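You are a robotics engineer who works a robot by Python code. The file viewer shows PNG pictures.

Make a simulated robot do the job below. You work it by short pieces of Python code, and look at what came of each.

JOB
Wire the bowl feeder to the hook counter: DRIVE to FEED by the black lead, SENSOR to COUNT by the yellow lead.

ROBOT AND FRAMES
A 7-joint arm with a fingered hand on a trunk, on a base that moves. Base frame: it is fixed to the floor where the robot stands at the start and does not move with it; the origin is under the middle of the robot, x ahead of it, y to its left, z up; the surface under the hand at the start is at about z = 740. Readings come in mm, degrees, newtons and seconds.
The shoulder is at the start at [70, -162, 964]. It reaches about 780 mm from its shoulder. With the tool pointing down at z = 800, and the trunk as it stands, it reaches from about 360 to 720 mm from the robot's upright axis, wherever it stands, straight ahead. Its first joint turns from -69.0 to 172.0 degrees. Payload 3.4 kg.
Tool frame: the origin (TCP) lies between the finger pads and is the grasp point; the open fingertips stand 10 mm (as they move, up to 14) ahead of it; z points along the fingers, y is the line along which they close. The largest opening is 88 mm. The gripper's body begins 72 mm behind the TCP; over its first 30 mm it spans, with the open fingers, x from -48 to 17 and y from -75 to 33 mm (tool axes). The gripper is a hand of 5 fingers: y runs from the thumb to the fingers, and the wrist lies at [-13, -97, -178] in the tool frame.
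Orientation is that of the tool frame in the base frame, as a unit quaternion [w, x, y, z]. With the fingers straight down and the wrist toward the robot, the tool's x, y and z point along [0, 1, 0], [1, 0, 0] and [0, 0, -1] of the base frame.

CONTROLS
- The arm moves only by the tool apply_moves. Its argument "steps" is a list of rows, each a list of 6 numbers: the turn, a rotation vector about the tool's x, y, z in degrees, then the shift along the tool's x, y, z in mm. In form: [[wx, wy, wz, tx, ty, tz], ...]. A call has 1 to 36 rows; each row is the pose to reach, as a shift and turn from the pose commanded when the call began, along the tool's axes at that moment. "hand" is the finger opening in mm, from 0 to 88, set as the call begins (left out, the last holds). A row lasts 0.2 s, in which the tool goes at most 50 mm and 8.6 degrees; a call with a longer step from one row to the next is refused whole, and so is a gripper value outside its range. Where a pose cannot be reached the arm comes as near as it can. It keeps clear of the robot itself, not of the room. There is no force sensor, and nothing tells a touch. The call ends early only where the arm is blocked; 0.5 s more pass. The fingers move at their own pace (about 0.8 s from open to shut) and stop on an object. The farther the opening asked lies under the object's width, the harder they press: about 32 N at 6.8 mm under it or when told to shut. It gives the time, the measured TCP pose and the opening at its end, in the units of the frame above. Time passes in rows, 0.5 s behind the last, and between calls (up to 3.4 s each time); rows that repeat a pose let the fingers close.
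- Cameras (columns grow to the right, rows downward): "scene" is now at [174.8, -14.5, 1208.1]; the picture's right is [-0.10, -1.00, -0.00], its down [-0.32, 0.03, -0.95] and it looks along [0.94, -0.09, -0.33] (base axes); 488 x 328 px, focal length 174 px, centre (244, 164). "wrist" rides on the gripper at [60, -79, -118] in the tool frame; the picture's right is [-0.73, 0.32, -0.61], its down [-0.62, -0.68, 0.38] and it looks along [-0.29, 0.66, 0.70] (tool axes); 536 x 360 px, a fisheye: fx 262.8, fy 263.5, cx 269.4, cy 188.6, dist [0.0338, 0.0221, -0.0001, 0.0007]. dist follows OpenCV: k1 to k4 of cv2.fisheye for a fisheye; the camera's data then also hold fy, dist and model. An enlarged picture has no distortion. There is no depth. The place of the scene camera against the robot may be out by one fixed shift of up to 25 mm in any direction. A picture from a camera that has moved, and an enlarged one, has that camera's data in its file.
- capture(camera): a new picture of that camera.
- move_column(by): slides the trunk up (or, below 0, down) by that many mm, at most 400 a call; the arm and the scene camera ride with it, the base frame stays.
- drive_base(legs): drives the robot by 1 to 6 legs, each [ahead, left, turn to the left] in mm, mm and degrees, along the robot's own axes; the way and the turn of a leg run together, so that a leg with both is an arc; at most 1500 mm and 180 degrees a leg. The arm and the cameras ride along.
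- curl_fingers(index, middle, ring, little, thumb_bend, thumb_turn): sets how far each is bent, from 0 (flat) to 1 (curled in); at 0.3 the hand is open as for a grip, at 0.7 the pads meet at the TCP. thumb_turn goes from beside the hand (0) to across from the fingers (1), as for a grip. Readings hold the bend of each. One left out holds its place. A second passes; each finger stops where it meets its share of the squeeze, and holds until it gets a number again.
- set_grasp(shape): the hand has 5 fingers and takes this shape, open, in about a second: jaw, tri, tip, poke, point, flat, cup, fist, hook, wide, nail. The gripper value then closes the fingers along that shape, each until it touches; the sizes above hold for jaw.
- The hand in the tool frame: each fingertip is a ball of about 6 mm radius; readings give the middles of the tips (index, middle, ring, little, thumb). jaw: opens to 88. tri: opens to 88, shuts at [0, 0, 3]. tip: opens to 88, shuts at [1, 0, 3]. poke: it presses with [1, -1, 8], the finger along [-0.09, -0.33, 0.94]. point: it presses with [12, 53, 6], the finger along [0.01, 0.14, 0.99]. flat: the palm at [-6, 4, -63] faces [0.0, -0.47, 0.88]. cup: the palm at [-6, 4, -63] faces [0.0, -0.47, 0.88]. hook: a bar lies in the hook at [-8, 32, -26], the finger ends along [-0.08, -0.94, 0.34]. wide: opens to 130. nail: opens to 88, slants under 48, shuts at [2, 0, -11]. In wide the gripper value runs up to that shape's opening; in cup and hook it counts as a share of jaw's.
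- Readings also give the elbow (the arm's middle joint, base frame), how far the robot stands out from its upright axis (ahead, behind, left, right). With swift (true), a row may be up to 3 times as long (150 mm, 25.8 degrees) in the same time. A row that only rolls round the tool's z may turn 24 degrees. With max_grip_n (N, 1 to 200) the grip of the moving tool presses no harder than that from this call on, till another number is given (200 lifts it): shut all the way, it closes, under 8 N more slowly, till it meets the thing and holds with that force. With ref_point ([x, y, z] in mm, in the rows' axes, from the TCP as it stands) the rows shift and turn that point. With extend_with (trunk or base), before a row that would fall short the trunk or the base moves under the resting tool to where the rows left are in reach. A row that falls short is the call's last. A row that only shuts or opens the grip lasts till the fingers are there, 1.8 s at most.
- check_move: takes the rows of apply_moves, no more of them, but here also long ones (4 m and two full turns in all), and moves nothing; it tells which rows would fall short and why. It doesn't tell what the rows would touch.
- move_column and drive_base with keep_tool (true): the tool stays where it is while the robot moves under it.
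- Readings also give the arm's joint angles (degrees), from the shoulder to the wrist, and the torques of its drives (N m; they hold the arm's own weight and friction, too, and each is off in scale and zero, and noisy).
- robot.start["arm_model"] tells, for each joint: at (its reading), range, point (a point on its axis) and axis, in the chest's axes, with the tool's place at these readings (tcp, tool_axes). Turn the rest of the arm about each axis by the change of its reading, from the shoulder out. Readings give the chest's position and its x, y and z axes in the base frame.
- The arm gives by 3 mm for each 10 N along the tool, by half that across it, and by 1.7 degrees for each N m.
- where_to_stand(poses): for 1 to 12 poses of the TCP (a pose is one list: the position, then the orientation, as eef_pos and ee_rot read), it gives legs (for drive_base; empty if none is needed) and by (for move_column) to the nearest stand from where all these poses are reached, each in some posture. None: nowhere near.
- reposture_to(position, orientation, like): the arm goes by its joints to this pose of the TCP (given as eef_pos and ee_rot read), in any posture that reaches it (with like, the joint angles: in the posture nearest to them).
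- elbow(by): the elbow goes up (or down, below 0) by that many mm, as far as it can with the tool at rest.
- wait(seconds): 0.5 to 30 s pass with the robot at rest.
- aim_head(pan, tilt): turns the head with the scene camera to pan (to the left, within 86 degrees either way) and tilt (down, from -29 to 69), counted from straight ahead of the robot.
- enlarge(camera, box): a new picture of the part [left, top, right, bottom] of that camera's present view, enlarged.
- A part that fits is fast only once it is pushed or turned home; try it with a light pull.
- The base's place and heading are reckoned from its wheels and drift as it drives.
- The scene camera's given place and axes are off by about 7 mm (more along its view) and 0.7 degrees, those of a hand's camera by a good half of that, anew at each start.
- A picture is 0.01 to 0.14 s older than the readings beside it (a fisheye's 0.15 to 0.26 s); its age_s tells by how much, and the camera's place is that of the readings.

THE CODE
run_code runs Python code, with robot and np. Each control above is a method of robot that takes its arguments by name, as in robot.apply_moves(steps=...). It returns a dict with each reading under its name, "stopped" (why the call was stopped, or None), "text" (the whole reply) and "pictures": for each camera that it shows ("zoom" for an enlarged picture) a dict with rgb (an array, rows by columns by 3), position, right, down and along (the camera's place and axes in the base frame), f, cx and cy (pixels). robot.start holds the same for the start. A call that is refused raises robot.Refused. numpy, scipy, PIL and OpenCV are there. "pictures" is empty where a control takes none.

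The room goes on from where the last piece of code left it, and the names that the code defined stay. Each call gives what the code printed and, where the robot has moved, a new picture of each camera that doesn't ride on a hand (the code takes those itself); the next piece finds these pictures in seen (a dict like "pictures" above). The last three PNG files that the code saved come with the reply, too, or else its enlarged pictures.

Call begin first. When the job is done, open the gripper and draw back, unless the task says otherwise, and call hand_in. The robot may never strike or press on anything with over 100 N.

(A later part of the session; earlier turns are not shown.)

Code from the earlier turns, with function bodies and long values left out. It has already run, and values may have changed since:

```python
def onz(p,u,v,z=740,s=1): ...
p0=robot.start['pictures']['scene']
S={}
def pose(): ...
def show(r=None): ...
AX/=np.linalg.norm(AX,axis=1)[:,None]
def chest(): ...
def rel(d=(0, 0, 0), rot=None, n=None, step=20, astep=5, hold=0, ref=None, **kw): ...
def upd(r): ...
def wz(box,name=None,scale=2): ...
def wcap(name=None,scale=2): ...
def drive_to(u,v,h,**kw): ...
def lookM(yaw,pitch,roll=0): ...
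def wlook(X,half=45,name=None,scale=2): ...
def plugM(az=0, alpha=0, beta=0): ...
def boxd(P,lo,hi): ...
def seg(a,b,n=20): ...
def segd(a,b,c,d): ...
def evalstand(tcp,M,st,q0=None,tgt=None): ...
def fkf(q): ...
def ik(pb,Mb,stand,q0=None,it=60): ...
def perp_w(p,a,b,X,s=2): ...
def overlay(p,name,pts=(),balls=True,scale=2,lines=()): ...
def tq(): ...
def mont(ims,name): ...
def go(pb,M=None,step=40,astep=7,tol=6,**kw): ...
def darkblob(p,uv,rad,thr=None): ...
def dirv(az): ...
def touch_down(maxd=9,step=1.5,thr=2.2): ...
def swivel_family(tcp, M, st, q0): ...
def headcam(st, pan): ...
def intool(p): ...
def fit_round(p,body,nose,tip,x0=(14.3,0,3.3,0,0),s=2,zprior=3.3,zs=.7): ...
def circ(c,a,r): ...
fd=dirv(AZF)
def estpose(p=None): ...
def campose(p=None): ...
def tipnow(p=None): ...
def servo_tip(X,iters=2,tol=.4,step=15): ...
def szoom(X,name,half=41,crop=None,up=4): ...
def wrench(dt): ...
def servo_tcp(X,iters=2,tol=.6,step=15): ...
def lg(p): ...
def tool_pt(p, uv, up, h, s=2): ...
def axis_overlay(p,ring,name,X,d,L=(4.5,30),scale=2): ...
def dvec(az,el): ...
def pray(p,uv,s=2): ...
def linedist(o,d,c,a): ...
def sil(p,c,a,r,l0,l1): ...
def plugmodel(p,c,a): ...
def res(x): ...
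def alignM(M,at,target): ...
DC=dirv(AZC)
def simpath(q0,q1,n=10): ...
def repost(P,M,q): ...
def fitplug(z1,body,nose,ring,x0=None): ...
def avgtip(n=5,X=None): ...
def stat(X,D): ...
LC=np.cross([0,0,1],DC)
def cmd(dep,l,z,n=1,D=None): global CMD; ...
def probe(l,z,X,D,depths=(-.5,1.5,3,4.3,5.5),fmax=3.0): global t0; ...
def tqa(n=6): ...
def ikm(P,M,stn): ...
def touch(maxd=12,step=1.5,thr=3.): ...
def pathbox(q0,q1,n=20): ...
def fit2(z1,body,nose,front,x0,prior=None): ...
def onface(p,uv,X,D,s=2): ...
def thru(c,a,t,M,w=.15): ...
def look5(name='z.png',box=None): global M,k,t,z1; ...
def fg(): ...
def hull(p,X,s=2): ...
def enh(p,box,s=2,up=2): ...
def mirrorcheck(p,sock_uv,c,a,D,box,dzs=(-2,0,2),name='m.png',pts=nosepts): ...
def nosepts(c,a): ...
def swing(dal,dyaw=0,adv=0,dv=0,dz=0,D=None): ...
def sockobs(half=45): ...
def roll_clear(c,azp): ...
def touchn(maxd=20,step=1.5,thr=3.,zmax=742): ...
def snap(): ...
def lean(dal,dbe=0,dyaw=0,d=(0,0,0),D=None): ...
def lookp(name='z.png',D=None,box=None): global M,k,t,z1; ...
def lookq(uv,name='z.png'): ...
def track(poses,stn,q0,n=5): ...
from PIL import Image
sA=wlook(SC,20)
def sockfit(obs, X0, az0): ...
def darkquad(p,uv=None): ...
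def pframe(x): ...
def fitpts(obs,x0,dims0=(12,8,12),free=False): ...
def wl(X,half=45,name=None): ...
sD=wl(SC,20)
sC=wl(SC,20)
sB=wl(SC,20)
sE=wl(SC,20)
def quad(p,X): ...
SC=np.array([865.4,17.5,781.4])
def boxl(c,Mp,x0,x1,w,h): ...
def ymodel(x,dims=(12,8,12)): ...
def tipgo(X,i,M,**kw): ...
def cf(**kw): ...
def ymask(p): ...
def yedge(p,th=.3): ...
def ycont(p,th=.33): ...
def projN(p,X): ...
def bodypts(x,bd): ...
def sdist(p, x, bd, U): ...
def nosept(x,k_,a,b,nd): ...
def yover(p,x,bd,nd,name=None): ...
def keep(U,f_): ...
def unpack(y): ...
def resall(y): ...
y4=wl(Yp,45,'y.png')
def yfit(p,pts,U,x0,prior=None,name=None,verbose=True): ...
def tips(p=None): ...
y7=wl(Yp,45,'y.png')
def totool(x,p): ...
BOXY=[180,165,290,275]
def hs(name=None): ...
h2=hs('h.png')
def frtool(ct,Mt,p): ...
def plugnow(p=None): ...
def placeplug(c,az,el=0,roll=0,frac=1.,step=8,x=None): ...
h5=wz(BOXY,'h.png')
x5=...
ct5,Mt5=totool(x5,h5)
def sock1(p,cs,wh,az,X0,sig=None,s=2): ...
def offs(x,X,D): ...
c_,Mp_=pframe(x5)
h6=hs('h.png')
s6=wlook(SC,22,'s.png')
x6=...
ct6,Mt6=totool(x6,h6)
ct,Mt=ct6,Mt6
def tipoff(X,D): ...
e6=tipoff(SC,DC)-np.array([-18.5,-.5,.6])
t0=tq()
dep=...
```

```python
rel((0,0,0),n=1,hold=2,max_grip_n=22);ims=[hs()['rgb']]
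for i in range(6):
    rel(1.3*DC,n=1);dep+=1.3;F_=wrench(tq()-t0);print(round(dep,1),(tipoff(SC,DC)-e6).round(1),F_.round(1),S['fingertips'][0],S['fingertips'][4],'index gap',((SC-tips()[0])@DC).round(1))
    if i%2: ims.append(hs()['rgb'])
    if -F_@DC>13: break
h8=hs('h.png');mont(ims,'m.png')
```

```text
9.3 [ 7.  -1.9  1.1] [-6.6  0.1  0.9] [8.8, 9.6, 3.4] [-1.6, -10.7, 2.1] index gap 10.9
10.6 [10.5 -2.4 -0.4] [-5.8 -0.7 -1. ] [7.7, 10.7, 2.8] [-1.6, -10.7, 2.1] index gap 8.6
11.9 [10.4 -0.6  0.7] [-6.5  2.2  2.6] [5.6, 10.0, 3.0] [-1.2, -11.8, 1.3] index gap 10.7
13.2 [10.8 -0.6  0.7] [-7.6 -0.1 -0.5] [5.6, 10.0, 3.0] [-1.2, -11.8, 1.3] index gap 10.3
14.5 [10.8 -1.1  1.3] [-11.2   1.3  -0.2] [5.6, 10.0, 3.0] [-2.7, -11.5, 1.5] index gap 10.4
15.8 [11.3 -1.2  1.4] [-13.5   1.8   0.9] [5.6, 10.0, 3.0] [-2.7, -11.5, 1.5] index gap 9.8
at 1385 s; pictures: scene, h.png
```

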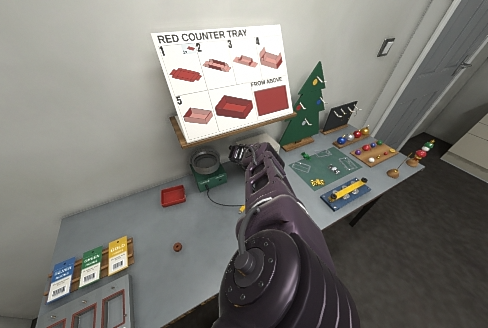

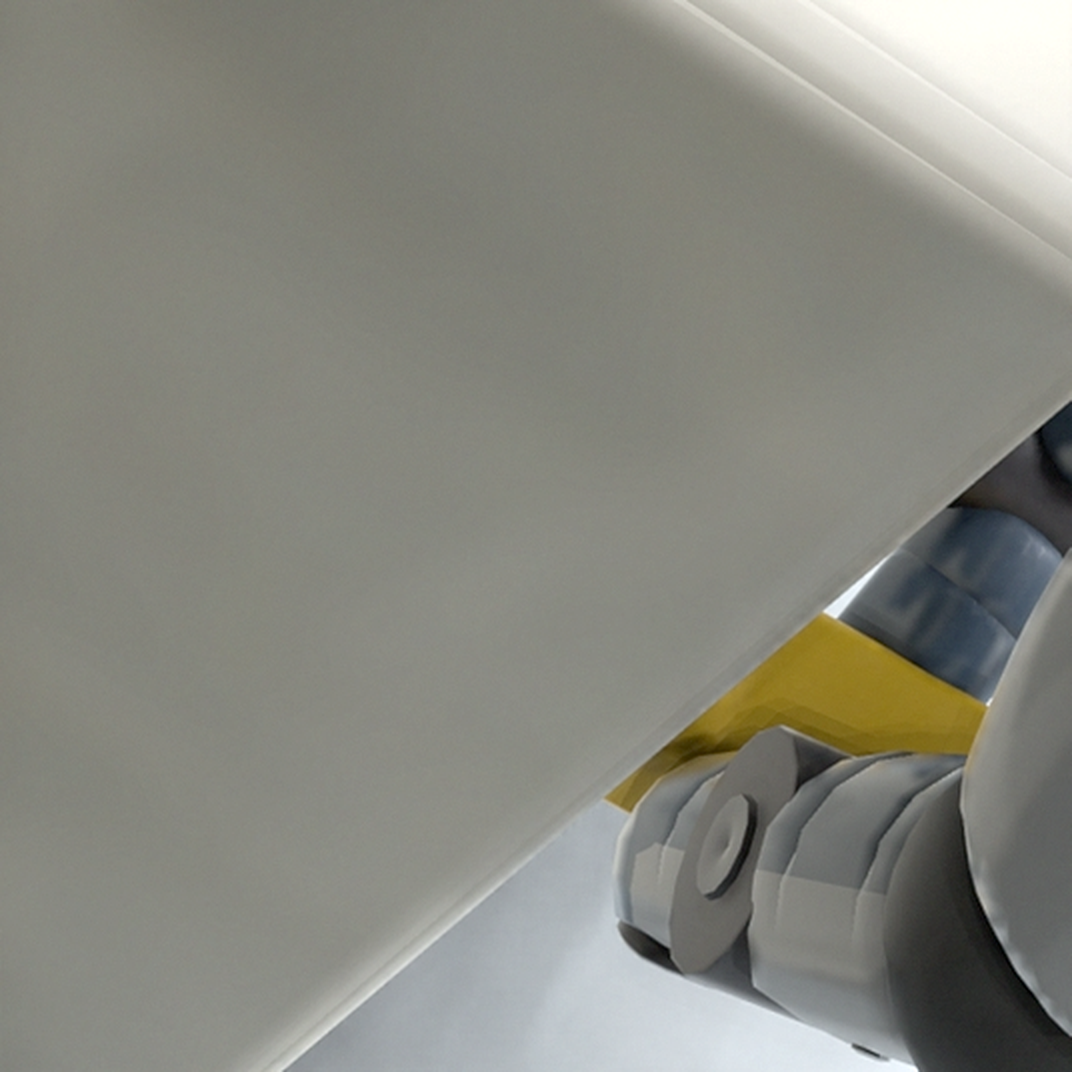

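```python
rel(-4*DC,n=2);print(wrench(tq()-t0).round(1),(tipoff(SC,DC)-e6).round(1))
rel((0,0,0),n=1,hold=2,hand=30)
rel(-6*DC+[0,0,22],step=8)
rel(-28*DC+[0,0,0],step=12)
v1=wl(SC-10*DC,40,'v.png');show()
```

```text
[-6.5  0.9  0.6] [10.2 -0.8  0.5]
t 1390.3 tcp(bench) [816.   18.7 808.2] x [0.98 0.02 0.17] y [ 0.01 -1.    0.07] z [ 0.17 -0.07 -0.98] w 30.7 stopped None
  joints [44.1, 78.1, -89.4, 61.8, 55.9, -61.8, 139.1] elbow [ 576.3   101.65 1149.5 ] robot [182.25 375.59] 38.49 chest z 1214.8999999999999
at 1390 s; pictures: scene, v.png
```

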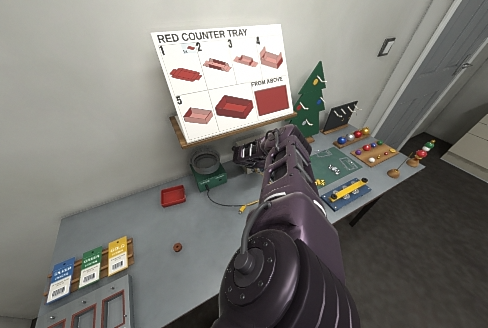

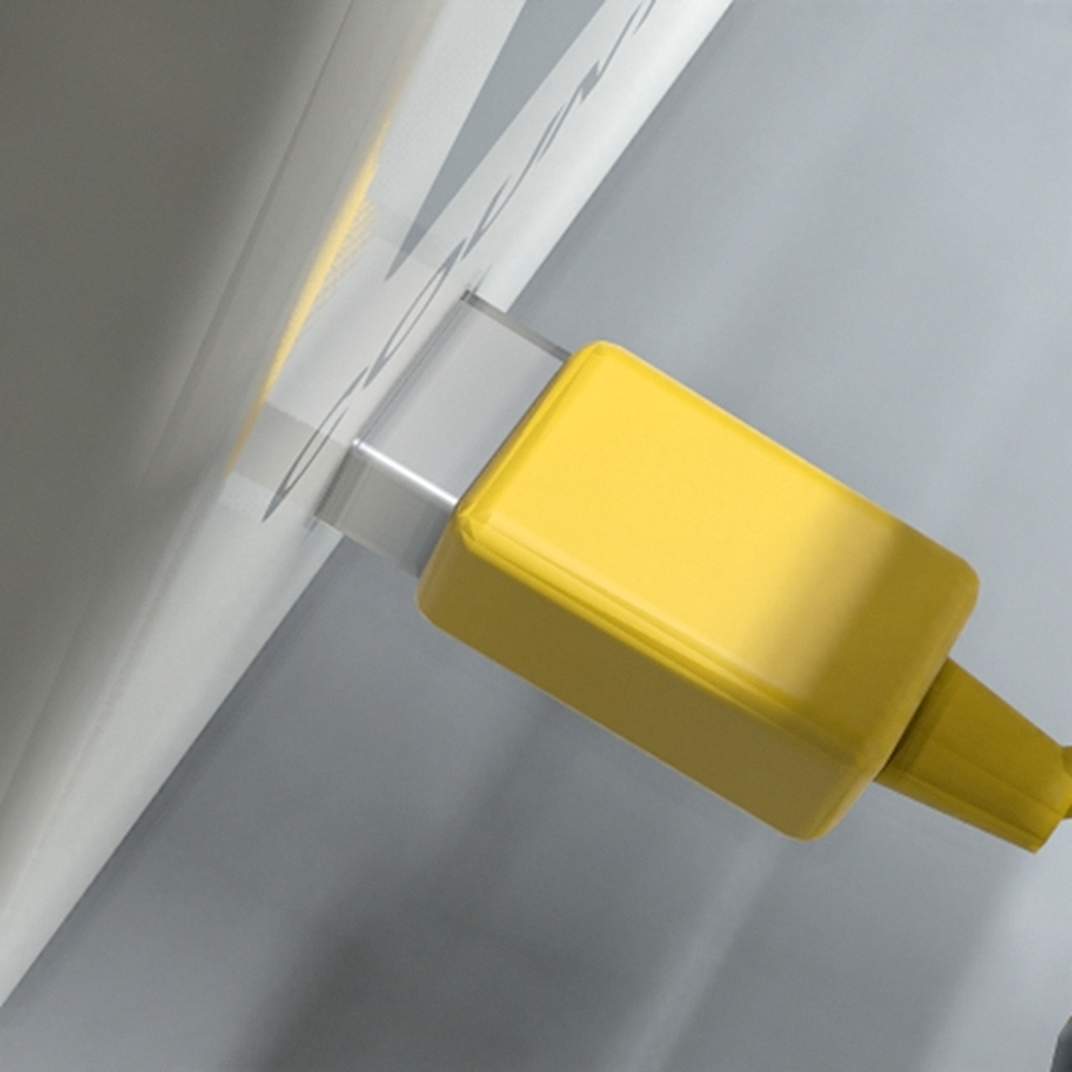

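```python
xv=yfit(v1,[],[(417,595),(435,625),(600,725),(785,835),(815,838),(979,585),(965,560),(800,457),(625,347),(597,341),(455,512)],np.r_[SC-6.5*DC,1.2,0,0],None,'o.png')
print(offs(xv,SC,DC))
for uv in [(355,442),(465,293),(317,515)]: print(onface(v1,uv,SC,DC).round(1))
```

```text
fit [860.48  16.07 779.72  -0.69  -1.77   0.38] maxres 1.2
[ 9.03 -1.81 -2.11]
[865.   34.4 806.6]
[865.2  24.9 806.4]
[865.   33.7 797.9]
at 1390 s; pictures: o.png
```

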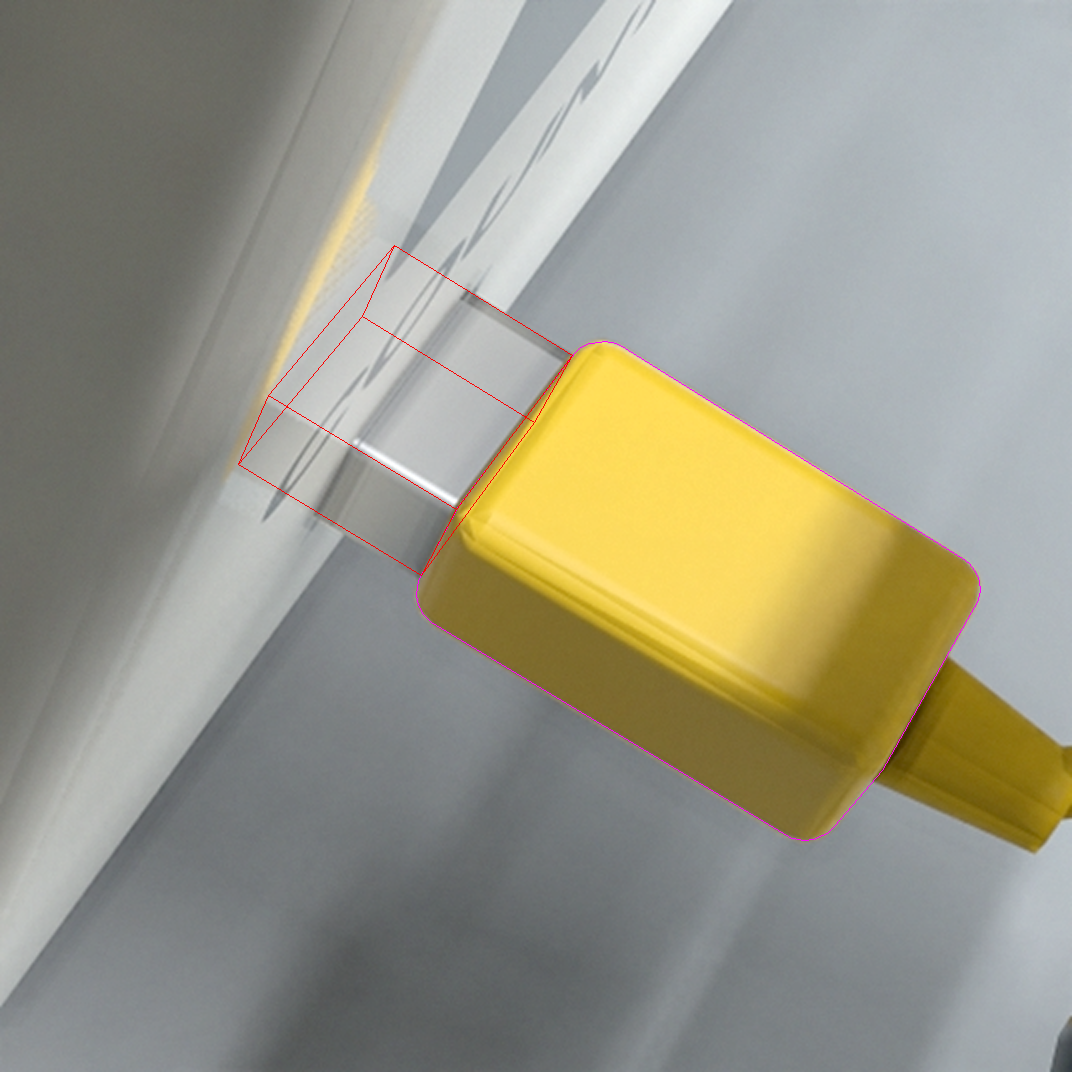

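```python
upd(robot.set_grasp(shape='tip'));rel((0,0,0),n=1,hold=3,hand=30);fg()
M24=plugM(1.2,24,0);PT=np.array([.5,0,3.])
Pb=SC-(6.2+17)*DC
go(Pb-M24@PT+[0,0,22],M24,step=10)
go(Pb-M24@PT,M24,step=5);upd(robot.wait(seconds=.6));g1=wz(BOXY,'h.png');show();print(tips(g1)[[0,2]]-Pb,tips()[[0,2]]-Pb)
```

```text
[0.6, 21.5, 4.1] [-7.2, -3.2, -39.9] [-0.3, -20.0, 2.9] 27.5 [44.1, 78.1, -89.4, 61.8, 55.9, -61.8, 139.1]
t 1396.0 tcp(bench) [840.2  16.8 786. ] x [0.91 0.02 0.4 ] y [ 0.02 -1.    0.  ] z [ 0.4   0.01 -0.91] w 27.2 stopped None
  joints [41.8, 75.9, -95.8, 58.5, 48.1, -45.7, 158.0] elbow [ 574.47  108.   1138.9 ] robot [182.25 375.59] 38.49 chest z 1214.9999999999998
[[  2.03 -22.7    1.43]
 [ -0.13  18.76   2.08]] [[  0.65 -21.66   1.11]
 [ -1.5   19.8    1.81]]
at 1396 s; pictures: scene, h.png
```

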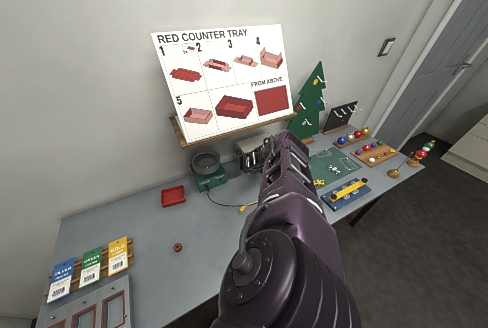

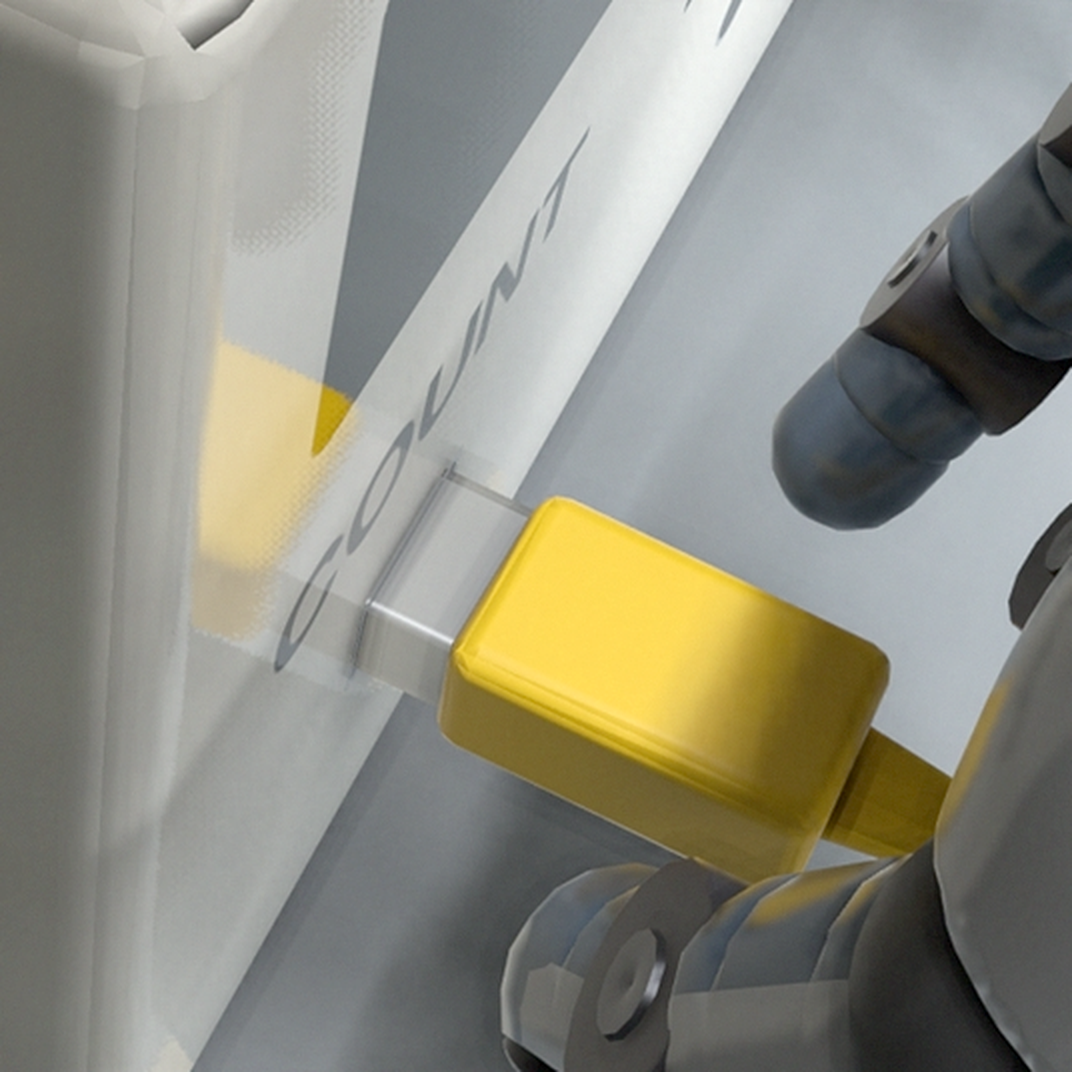

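```python
xg=yfit(g1,[],[(439,730),(452,743),(560,795),(680,857),(889,668),(878,648),(720,570),(575,500),(553,497),(450,655),(805,868)],np.r_[SC-6.2*DC,1.2,0,0],lambda x:[x[4]*.5,x[5]*.5])
c_,Mp_=pframe(xg);tt=(tips(g1)[[0,2]]-c_)@Mp_;print(tt)
d=np.array([-18,0,0])-tt.mean(0);d[2]=(-1.7-(tips()[[0,2]]-Pb)[:,2].mean()*0+d[2])/2;print(d)
rel(Mp_@d,n=2);t0=tq()
rel((0,0,0),n=1,hold=3,hand=0,max_grip_n=24);fg();print(wrench(tq()-t0).round(1))
ims=[hs()['rgb']];p0=pose()[0]
for i in range(8):
    rel(1.5*DC,n=1);F_=wrench(tq()-t0);print(i,(pose()[0]-p0).round(1),F_.round(1),S['fingertips'][0],S['fingertips'][4])
    if i%2: ims.append(hs()['rgb'])
    if -F_@DC>17: break
h8=hs('h.png');mont(ims[-3:],'m.png')
```

```text
fit [860.65  16.65 781.93  -0.71  -1.22  -0.17] maxres 2.3
[[-16.15 -22.58   0.48]
 [-18.84  18.85   1.2 ]]
[-0.51  1.87 -1.27]
[1.3, 10.8, 4.1] [-7.3, -2.1, -46.0] [-0.3, -10.5, 2.5] 6.3 [41.9, 75.6, -95.7, 58.5, 47.9, -46.1, 158.2]
Traceback (most recent call last):
  File "code267", line 5, in <module>
    rel((0,0,0),n=1,hold=3,hand=0,max_grip_n=24);fg();print(wrench(tq()-t0).round(1))
                                                            ~~~~~~^^^^^^^^^
  File "code77", line 3, in wrench
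    cp,cM=chest();p,M,pts,axs=fkf(np.array(S['joint angles']));J=np.cross(axs,p-pts)/1000
                              ~~~^^^^^^^^^^^^^^^^^^^^^^^^^^^^^
  File "code49", line 4, in fkf
    pts[i]=Rm@PT[i]+t;axs[i]=Rm@AX[i]
           ~~^~~~~~
ValueError: matmul: Input operand 1 does not have enough dimensions (has 0, gufunc core with signature (n?,k),(k,m?)->(n?,m?) requires 1)
at 1398 s; pictures: scene
```

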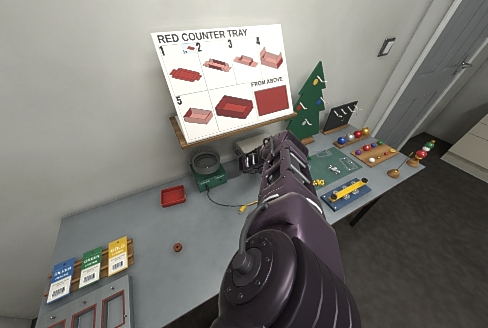

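```python
PTIP=PT.copy(); am=robot.start['arm_model']; print(am); print(AX)
```

```text
{'at': [137.24, 47.32, -106.32, 94.62, 96.25, -80.81, 45.79], 'range': [[-66.0, 170.0], [-23.0, 147.0], [-147.0, 147.0], [2.0, 144.0], [-164.0, 164.0], [-81.0, 81.0], [-172.0, 172.0]], 'point': [[69.4, -93.4, 0.2], [69.4, -159.9, 0.3], [112.0, -228.0, 46.6], [231.0, -368.2, 163.9], [299.6, -328.4, 202.7], [414.3, -202.7, 253.3], [447.4, -202.8, 209.4]], 'axis': [[0.0, -1.0, 0.0018], [0.7346, -0.0012, -0.6785], [0.46, -0.7342, 0.4993], [-0.5649, 0.1919, 0.8025], [0.6458, 0.7082, 0.2852], [0.5721, -0.6963, 0.4334], [0.6022, -0.0022, -0.7983]], 'slides': [False, False, False, False, False, False, False], 'tcp': [511.2, -190.6, 75.5], 'tool_axes': [[0.0001, 1.0, -0.0026], [1.0, -0.0001, 0.0005], [0.0005, -0.0026, -1.0]]}
[[ 0.   -1.    0.  ]
 [ 0.73 -0.   -0.68]
 [ 0.46 -0.73  0.5 ]
 [-0.56  0.19  0.8 ]
 [ 0.65  0.71  0.29]
 [ 0.57 -0.7   0.43]
 [ 0.6  -0.   -0.8 ]]
at 1398 s; pictures: none, as the robot has not moved
```

```python
PT=np.array(am['point'],float)
cp,cM=chest();print(cp+cM@fkf(np.array(S['joint angles']))[0],pose()[0],wrench(tq()-t0).round(1))
ims=[hs()['rgb']];p0=pose()[0]
for i in range(8):
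    rel(1.5*DC,n=1);F_=wrench(tq()-t0);print(i,(pose()[0]-p0).round(1),F_.round(1),S['fingertips'][0],S['fingertips'][4])
    if i%2: ims.append(hs()['rgb'])
    if -F_@DC>17: break
h8=hs('h.png');mont(ims[-4:],'m.png')
```

```text
[839.51  19.08 785.54] [840.84  17.6  785.3 ] [-0.8  0.2  2. ]
0 [ 0.3  0.8 -1. ] [-2.9 -0.2  1.3] [0.6, 10.5, 3.6] [-0.9, -9.7, 2.2]
1 [ 0.5  0.6 -0.9] [-4.6  0.1 -0.1] [0.6, 10.5, 3.6] [-0.9, -9.7, 2.2]
2 [ 2.   0.1 -2. ] [-7.4  0.4  1.8] [0.6, 10.5, 3.6] [-2.2, -10.4, 2.1]
3 [ 2.8 -0.6 -1.7] [-9.6  0.8  2.1] [0.6, 10.5, 3.6] [-2.2, -10.4, 2.1]
4 [ 3.1 -0.3 -1.5] [-10.5   0.   -0.4] [0.6, 10.5, 3.6] [-0.8, -10.7, 1.6]
5 [ 3.9  0.8 -0.3] [-13.3   0.5   0.6] [0.6, 10.5, 3.6] [-0.9, -9.0, 2.2]
6 [ 3.  -1.7 -1.2] [-13.9   0.9  -0.2] [0.6, 10.5, 3.6] [-1.0, -9.3, 1.9]
7 [ 5.5  0.2 -1.5] [-14.8   3.6   2.8] [0.6, 10.5, 3.6] [-1.0, -9.3, 1.9]
at 1407 s; pictures: scene, h.png
```

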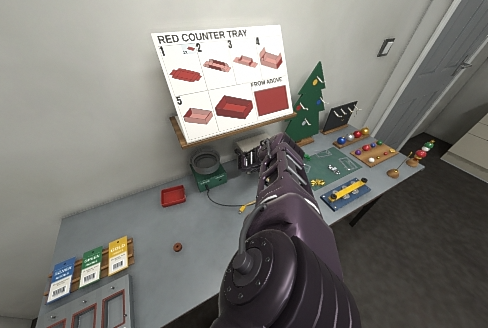

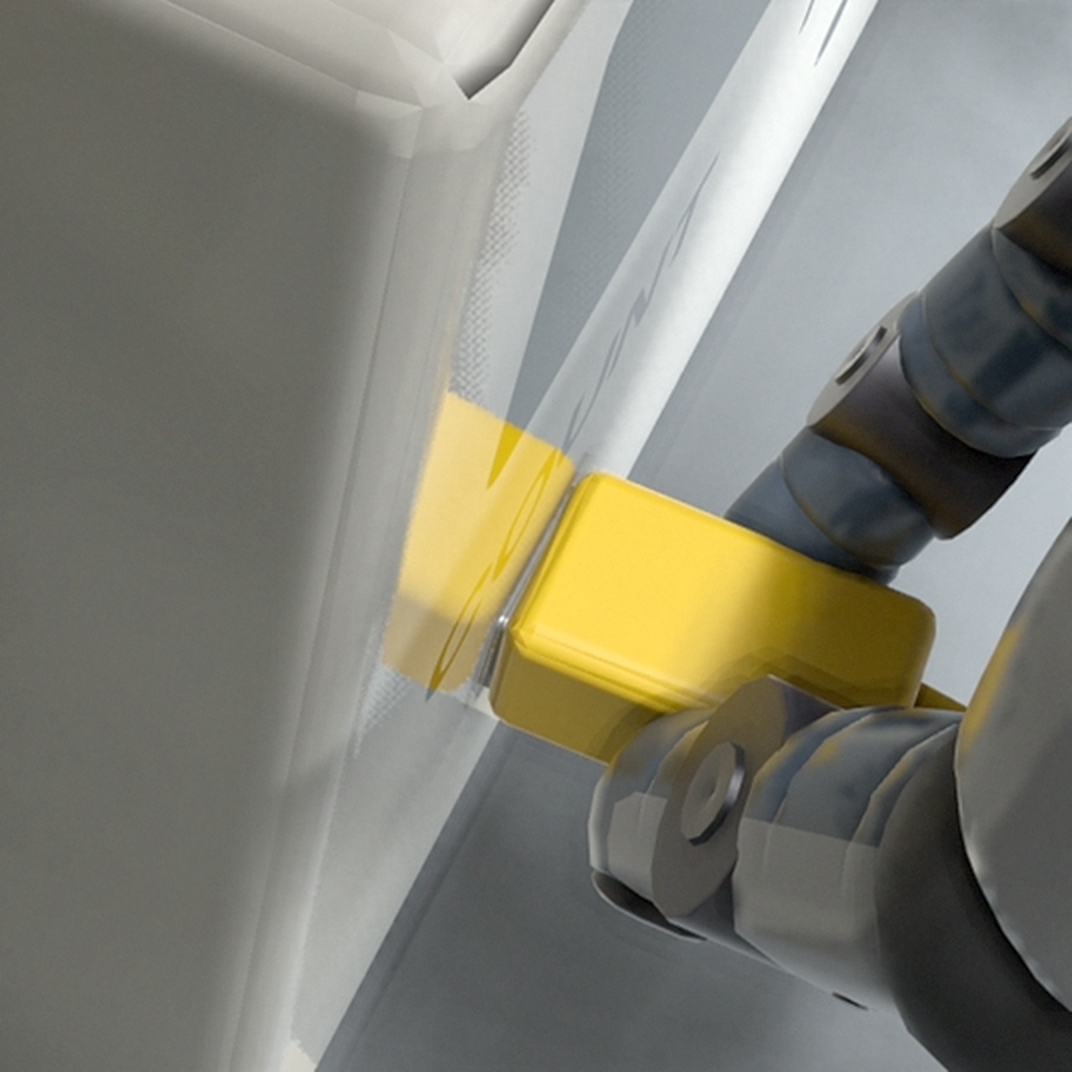

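```python
BOXG=[215,205,255,245]
ims=[wz(BOXG)['rgb']]
for i in range(3):
    rel(1.5*DC,n=1);upd(robot.wait(seconds=.5));F_=wrench(tq()-t0);print(i,(pose()[0]-p0).round(1),F_.round(1),S['fingertips'][0],S['fingertips'][4]);ims.append(wz(BOXG)['rgb'])
    if -F_@DC>21: break
mont(ims,'m.png')
```

```text
0 [7.2 1.  0. ] [-14.7   2.1  -0.9] [0.6, 10.5, 3.6] [0.2, -10.3, 2.1]
1 [ 7.7  1.  -0.2] [-20.4   4.9   2.9] [0.6, 10.5, 3.6] [0.2, -10.3, 2.1]
2 [11.3  1.6 -0.7] [-14.6   1.6  -1.1] [0.6, 10.5, 3.6] [-2.8, -8.6, 2.1]
at 1410 s; pictures: scene
```

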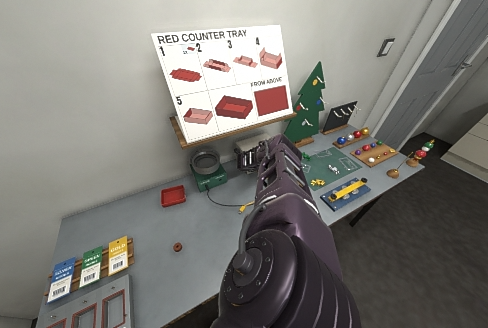

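```python
def mont4(ims,name):
    out=[(255*np.clip(a/np.percentile(a,99.5),0,1)**0.9).astype(np.uint8) for a in ims]
    while len(out)<4: out.append(out[-1]*0)
    Image.fromarray(np.vstack([np.hstack(out[:2]),np.hstack(out[2:4])])).save(name)
mont4(ims,'m.png');h9=wz(BOXY,'h.png')
```

```text
at 1410 s; pictures: m.png, h.png
```

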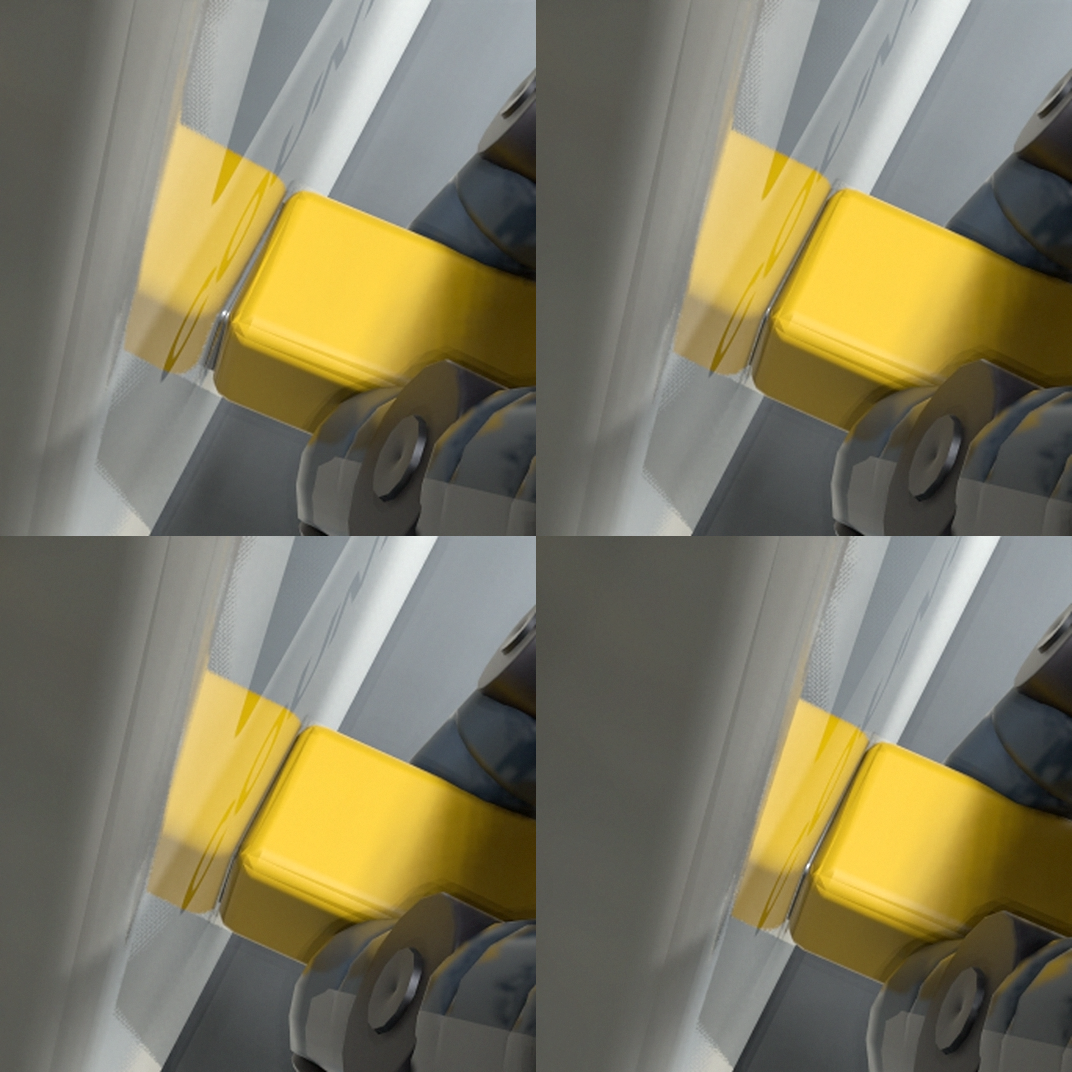

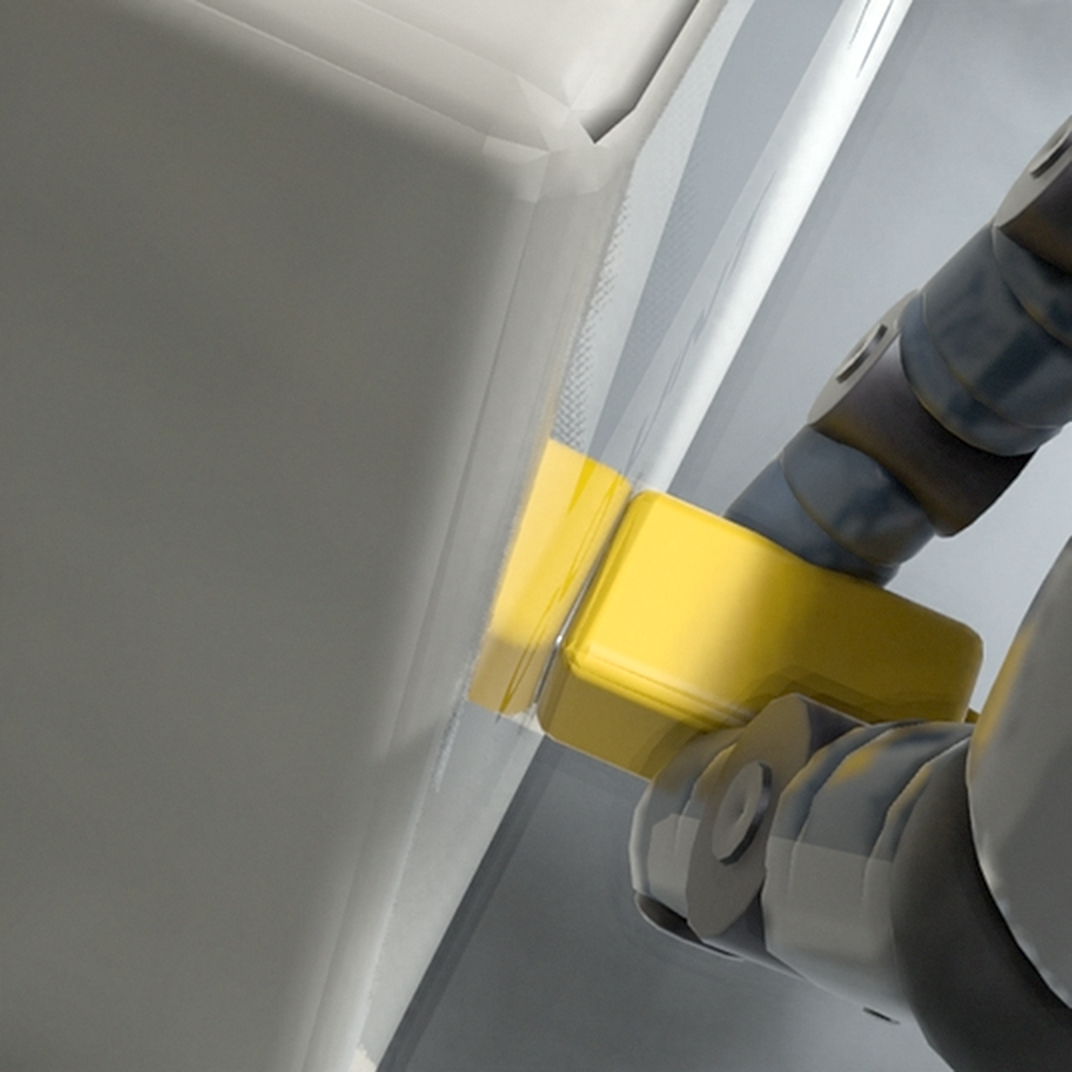

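```python
ims=[]
rel(-6*DC,n=3);print(wrench(tq()-t0).round(1))
for i in range(8):
    rel(-1.5*DC,n=1);F_=wrench(tq()-t0);print(i,(pose()[0]-p0).round(1),F_.round(1))
    if F_@DC>5: break
upd(robot.wait(seconds=.7));print(wrench(tq()-t0).round(1));ims.append(wz(BOXG)['rgb'])
for i in range(8):
    rel(1.5*DC,n=1);F_=wrench(tq()-t0);print(i,(pose()[0]-p0).round(1),F_.round(1))
    if -F_@DC>6: break
upd(robot.wait(seconds=.6));ims.append(wz(BOXG)['rgb'])
rel(-3*DC,n=2);rel((0,0,0),n=1,hold=2,hand=30);upd(robot.wait(seconds=.6));ims.append(wz(BOXG)['rgb'])
rel(-6*DC+[0,0,25],step=8);rel(-20*DC+[0,0,5],step=10);v2=wl(SC-10*DC,40,'v.png');mont4(ims,'m.png')
```

```text
[-5.5  2.1 -0.3]
0 [ 7.5  0.7 -2.5] [-4.4  2.7  1.4]
1 [ 6.9  1.1 -2.1] [-0.5  1.6  0.5]
2 [ 6.3  1.9 -1.2] [ 2.4 -0.  -0.9]
3 [ 6.1  2.4 -2.4] [ 5.5 -0.3 -0.3]
[4.3 1.2 0.8]
0 [ 6.5  2.4 -2.3] [1.4 2.6 3.3]
1 [ 7.2  1.8 -2.1] [ 0.6  1.4 -0.2]
2 [ 6.7  2.6 -1.3] [-3.   2.6  1.1]
3 [ 7.1  2.4 -1.2] [-3.6  1.1 -1.2]
4 [ 9.2  0.3 -1.1] [-6.6  0.7 -2. ]
at 1422 s; pictures: scene, v.png, m.png
```

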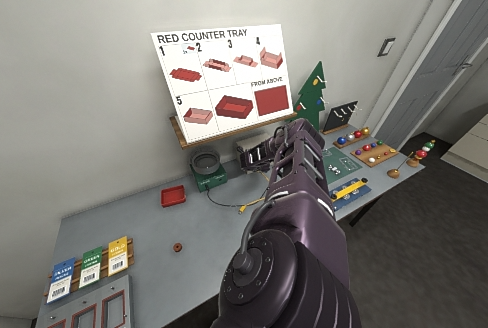

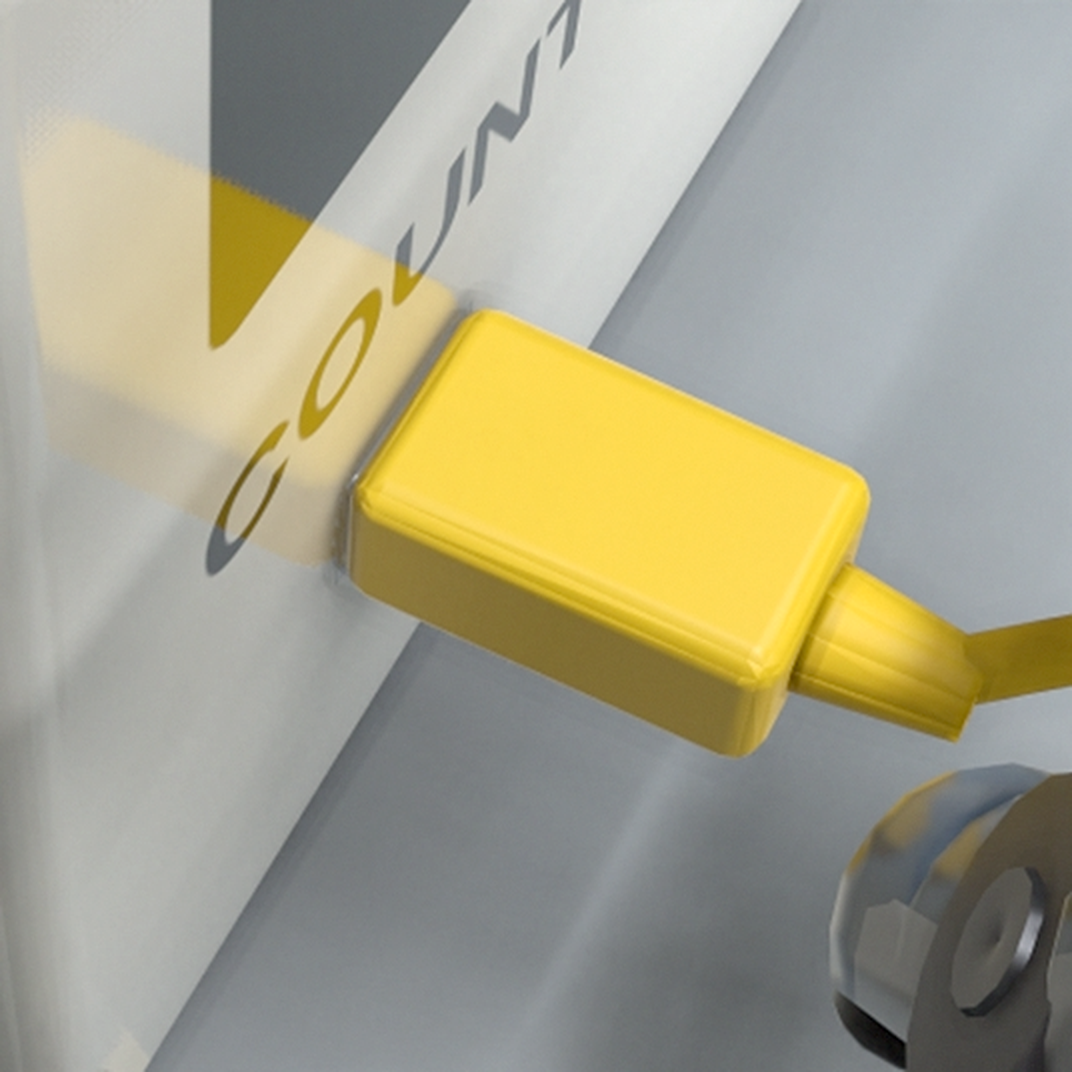

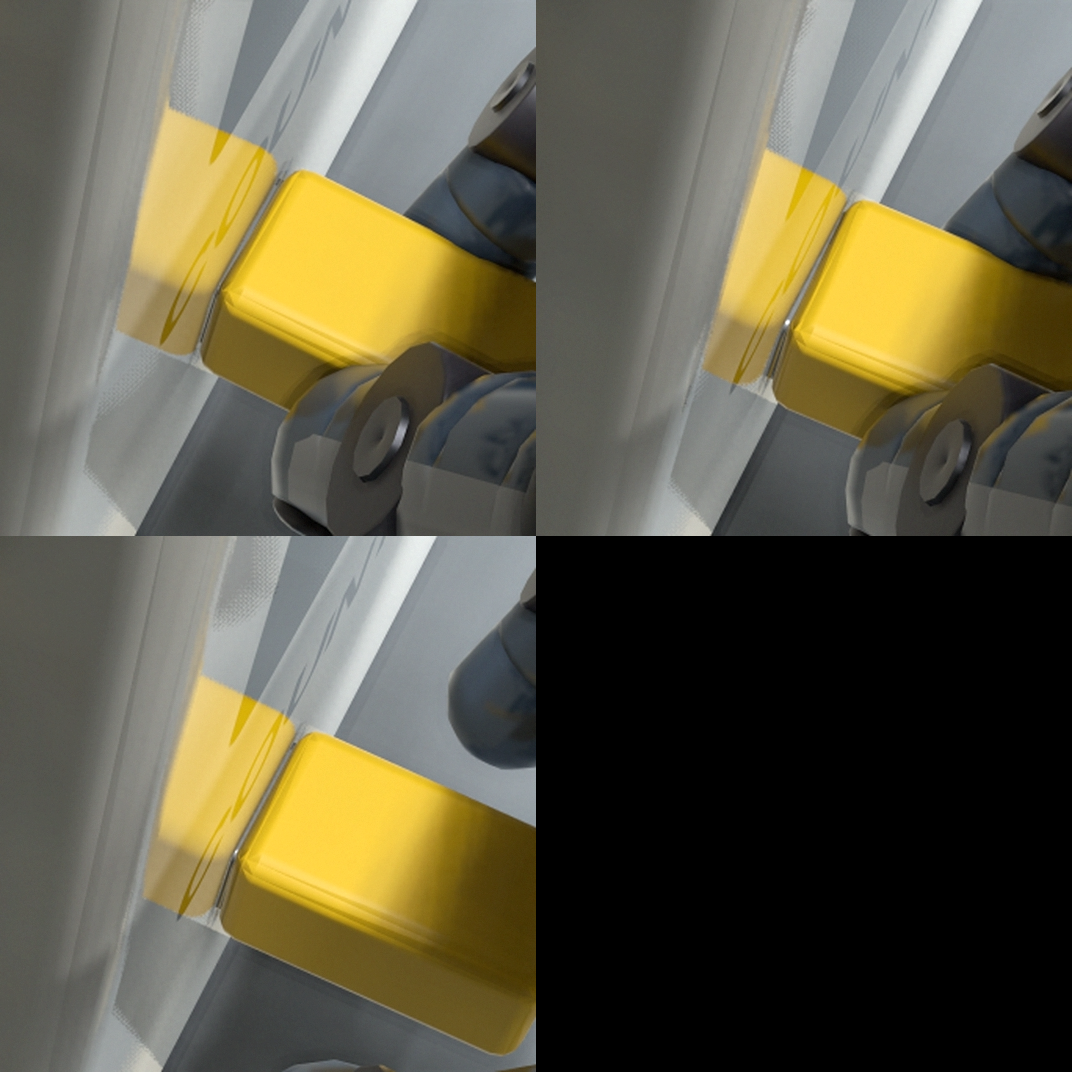

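```python
go((780,30,840),plugM(10,15,0),step=20)
go((690,150,850),plugM(50,13,0),step=20);show()
pw=wcap('w.png')
upd(robot.set_grasp(shape='tri'));rel((0,0,0),n=1,hold=3,hand=30)
```

```text
t 1426.0 tcp(bench) [688.8 147.8 848.2] x [0.63 0.75 0.23] y [ 0.77 -0.64 -0.  ] z [ 0.14  0.17 -0.97] w 30.1 stopped None
  joints [37.1, 100.7, -96.2, 121.1, 9.5, -55.1, 154.4] elbow [ 513.92   40.65 1236.6 ] robot [182.25 375.59] 38.49 chest z 1214.7999999999997
at 1430 s; pictures: scene, w.png
```

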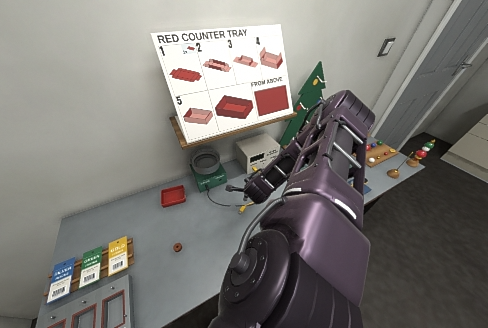

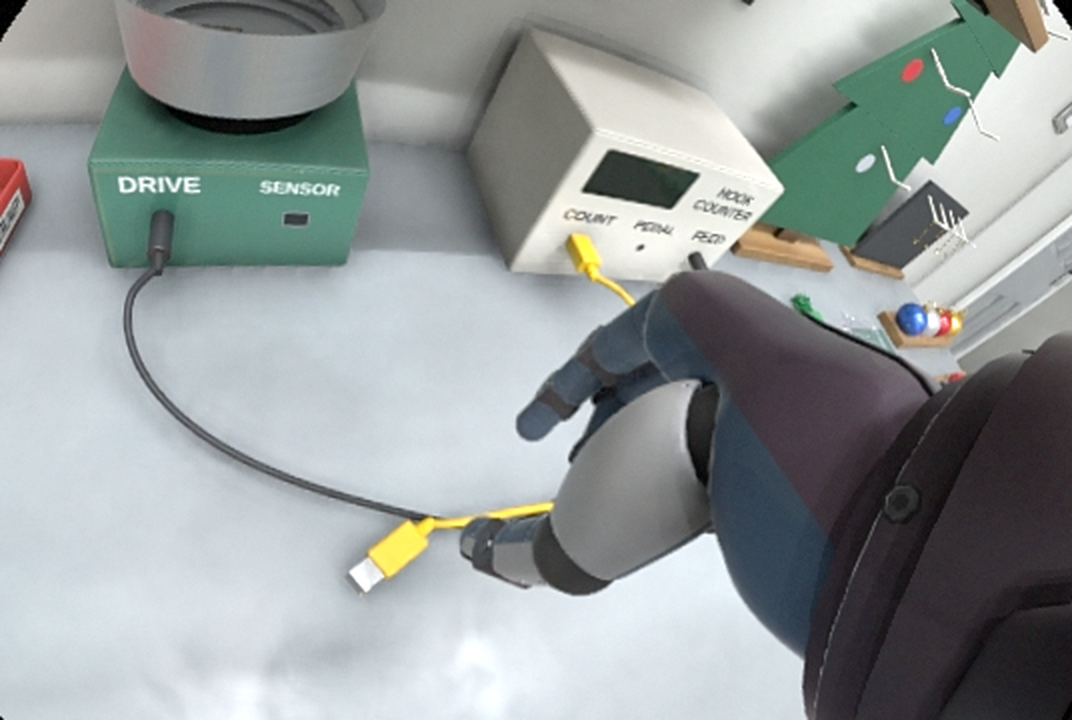

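```python
a_=onz(pw,357,583,748,2);b_=onz(pw,425,528,748,2);print(a_,b_,np.degrees(np.arctan2(*(a_-b_)[[1,0]])))
for uv in [(130,320),(200,433),(300,483),(400,512),(440,518)]: print(onz(pw,*uv,743,2).round(0))
print(onz(pw,550,508,744,2));SS=onface(pw,(296,219),np.array([863.4,200.6,781]),fd);print(SS)
Y1=(a_+b_)/2;azp=np.degrees(np.arctan2(*(a_-b_)[[1,0]]))
tests=[((Y1[0],Y1[1],752),azp,13,0),((Y1[0],Y1[1],760),azp,13,20),((Y1[0],Y1[1],760),azp,13,-20),((740,200,790),50,13,0),((780,200,785),1,13,0),((850,200,785),1,13,0),((850,200,785),1,24,0)]
for stn_ in [(181,500,39,1215),(181,560,39,1215),(181,530,39,1250),(150,530,35,1215)]:
    print(stn_,[(round(r[1]),round(r[3])) for r in [ikm(P,plugM(az,al,be),stn_) for P,az,al,be in tests]])
```

```text
[682.05 184.61 748.  ] [701.85 148.3  748.  ] 118.59765503316656
[825. 285. 743.]
[760. 247. 743.]
[732. 202. 743.]
[712. 157. 743.]
[707. 138. 743.]
[701.79  77.3  744.  ]
[863.44 198.25 779.02]
(181, 500, 39, 1215) [(0, 35), (0, 42), (0, 22), (0, 12), (0, 16), (0, 29), (0, 21)]
(181, 560, 39, 1215) [(8, 15), (4, 10), (24, 11), (0, 5), (0, 25), (0, 34), (0, 29)]
(181, 530, 39, 1250) [(6, 14), (2, 10), (24, 16), (0, 16), (0, 22), (0, 25), (0, 27)]
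(150, 530, 35, 1215) [(1, 10), (3, 10), (14, 1), (0, 30), (0, 26), (6, 13), (0, 31)]
at 1430 s; pictures: none, as the robot has not moved
```

```python
go((680,130,870),plugM(75,13,0),step=25)
drive_to(181,505,39);show()
M118=plugM(118,13,0)
go((705,150,800),M118,step=20);show()
pw=wcap('w.png');Yp=np.array([690,170,748.]);ya=wlook(Yp,50,'ya.png')
```

```text
t 1432.6 tcp(bench) [678.4 262.8 869.9] x [0.25 0.94 0.22] y [ 0.97 -0.26  0.  ] z [ 0.06  0.21 -0.97] w 30.3 stopped None
  joints [41.9, 110.1, -104.3, 117.9, -11.3, -31.0, 148.0] elbow [ 479.53  151.2  1272.3 ] robot [179.15 506.22] 38.49 chest z 1216.9999999999998
t 1434.5 tcp(bench) [708.6 147.8 800.7] x [-0.46  0.86  0.23] y [0.88 0.47 0.  ] z [-0.11  0.2  -0.97] w 30.3 stopped None
  joints [134.3, 122.4, -147.5, 52.6, -53.2, 52.0, 113.6] elbow [ 434.76  154.48 1096.2 ] robot [179.17 506.36] 38.49 chest z 1218.2999999999997
at 1435 s; pictures: scene, w.png, ya.png
```

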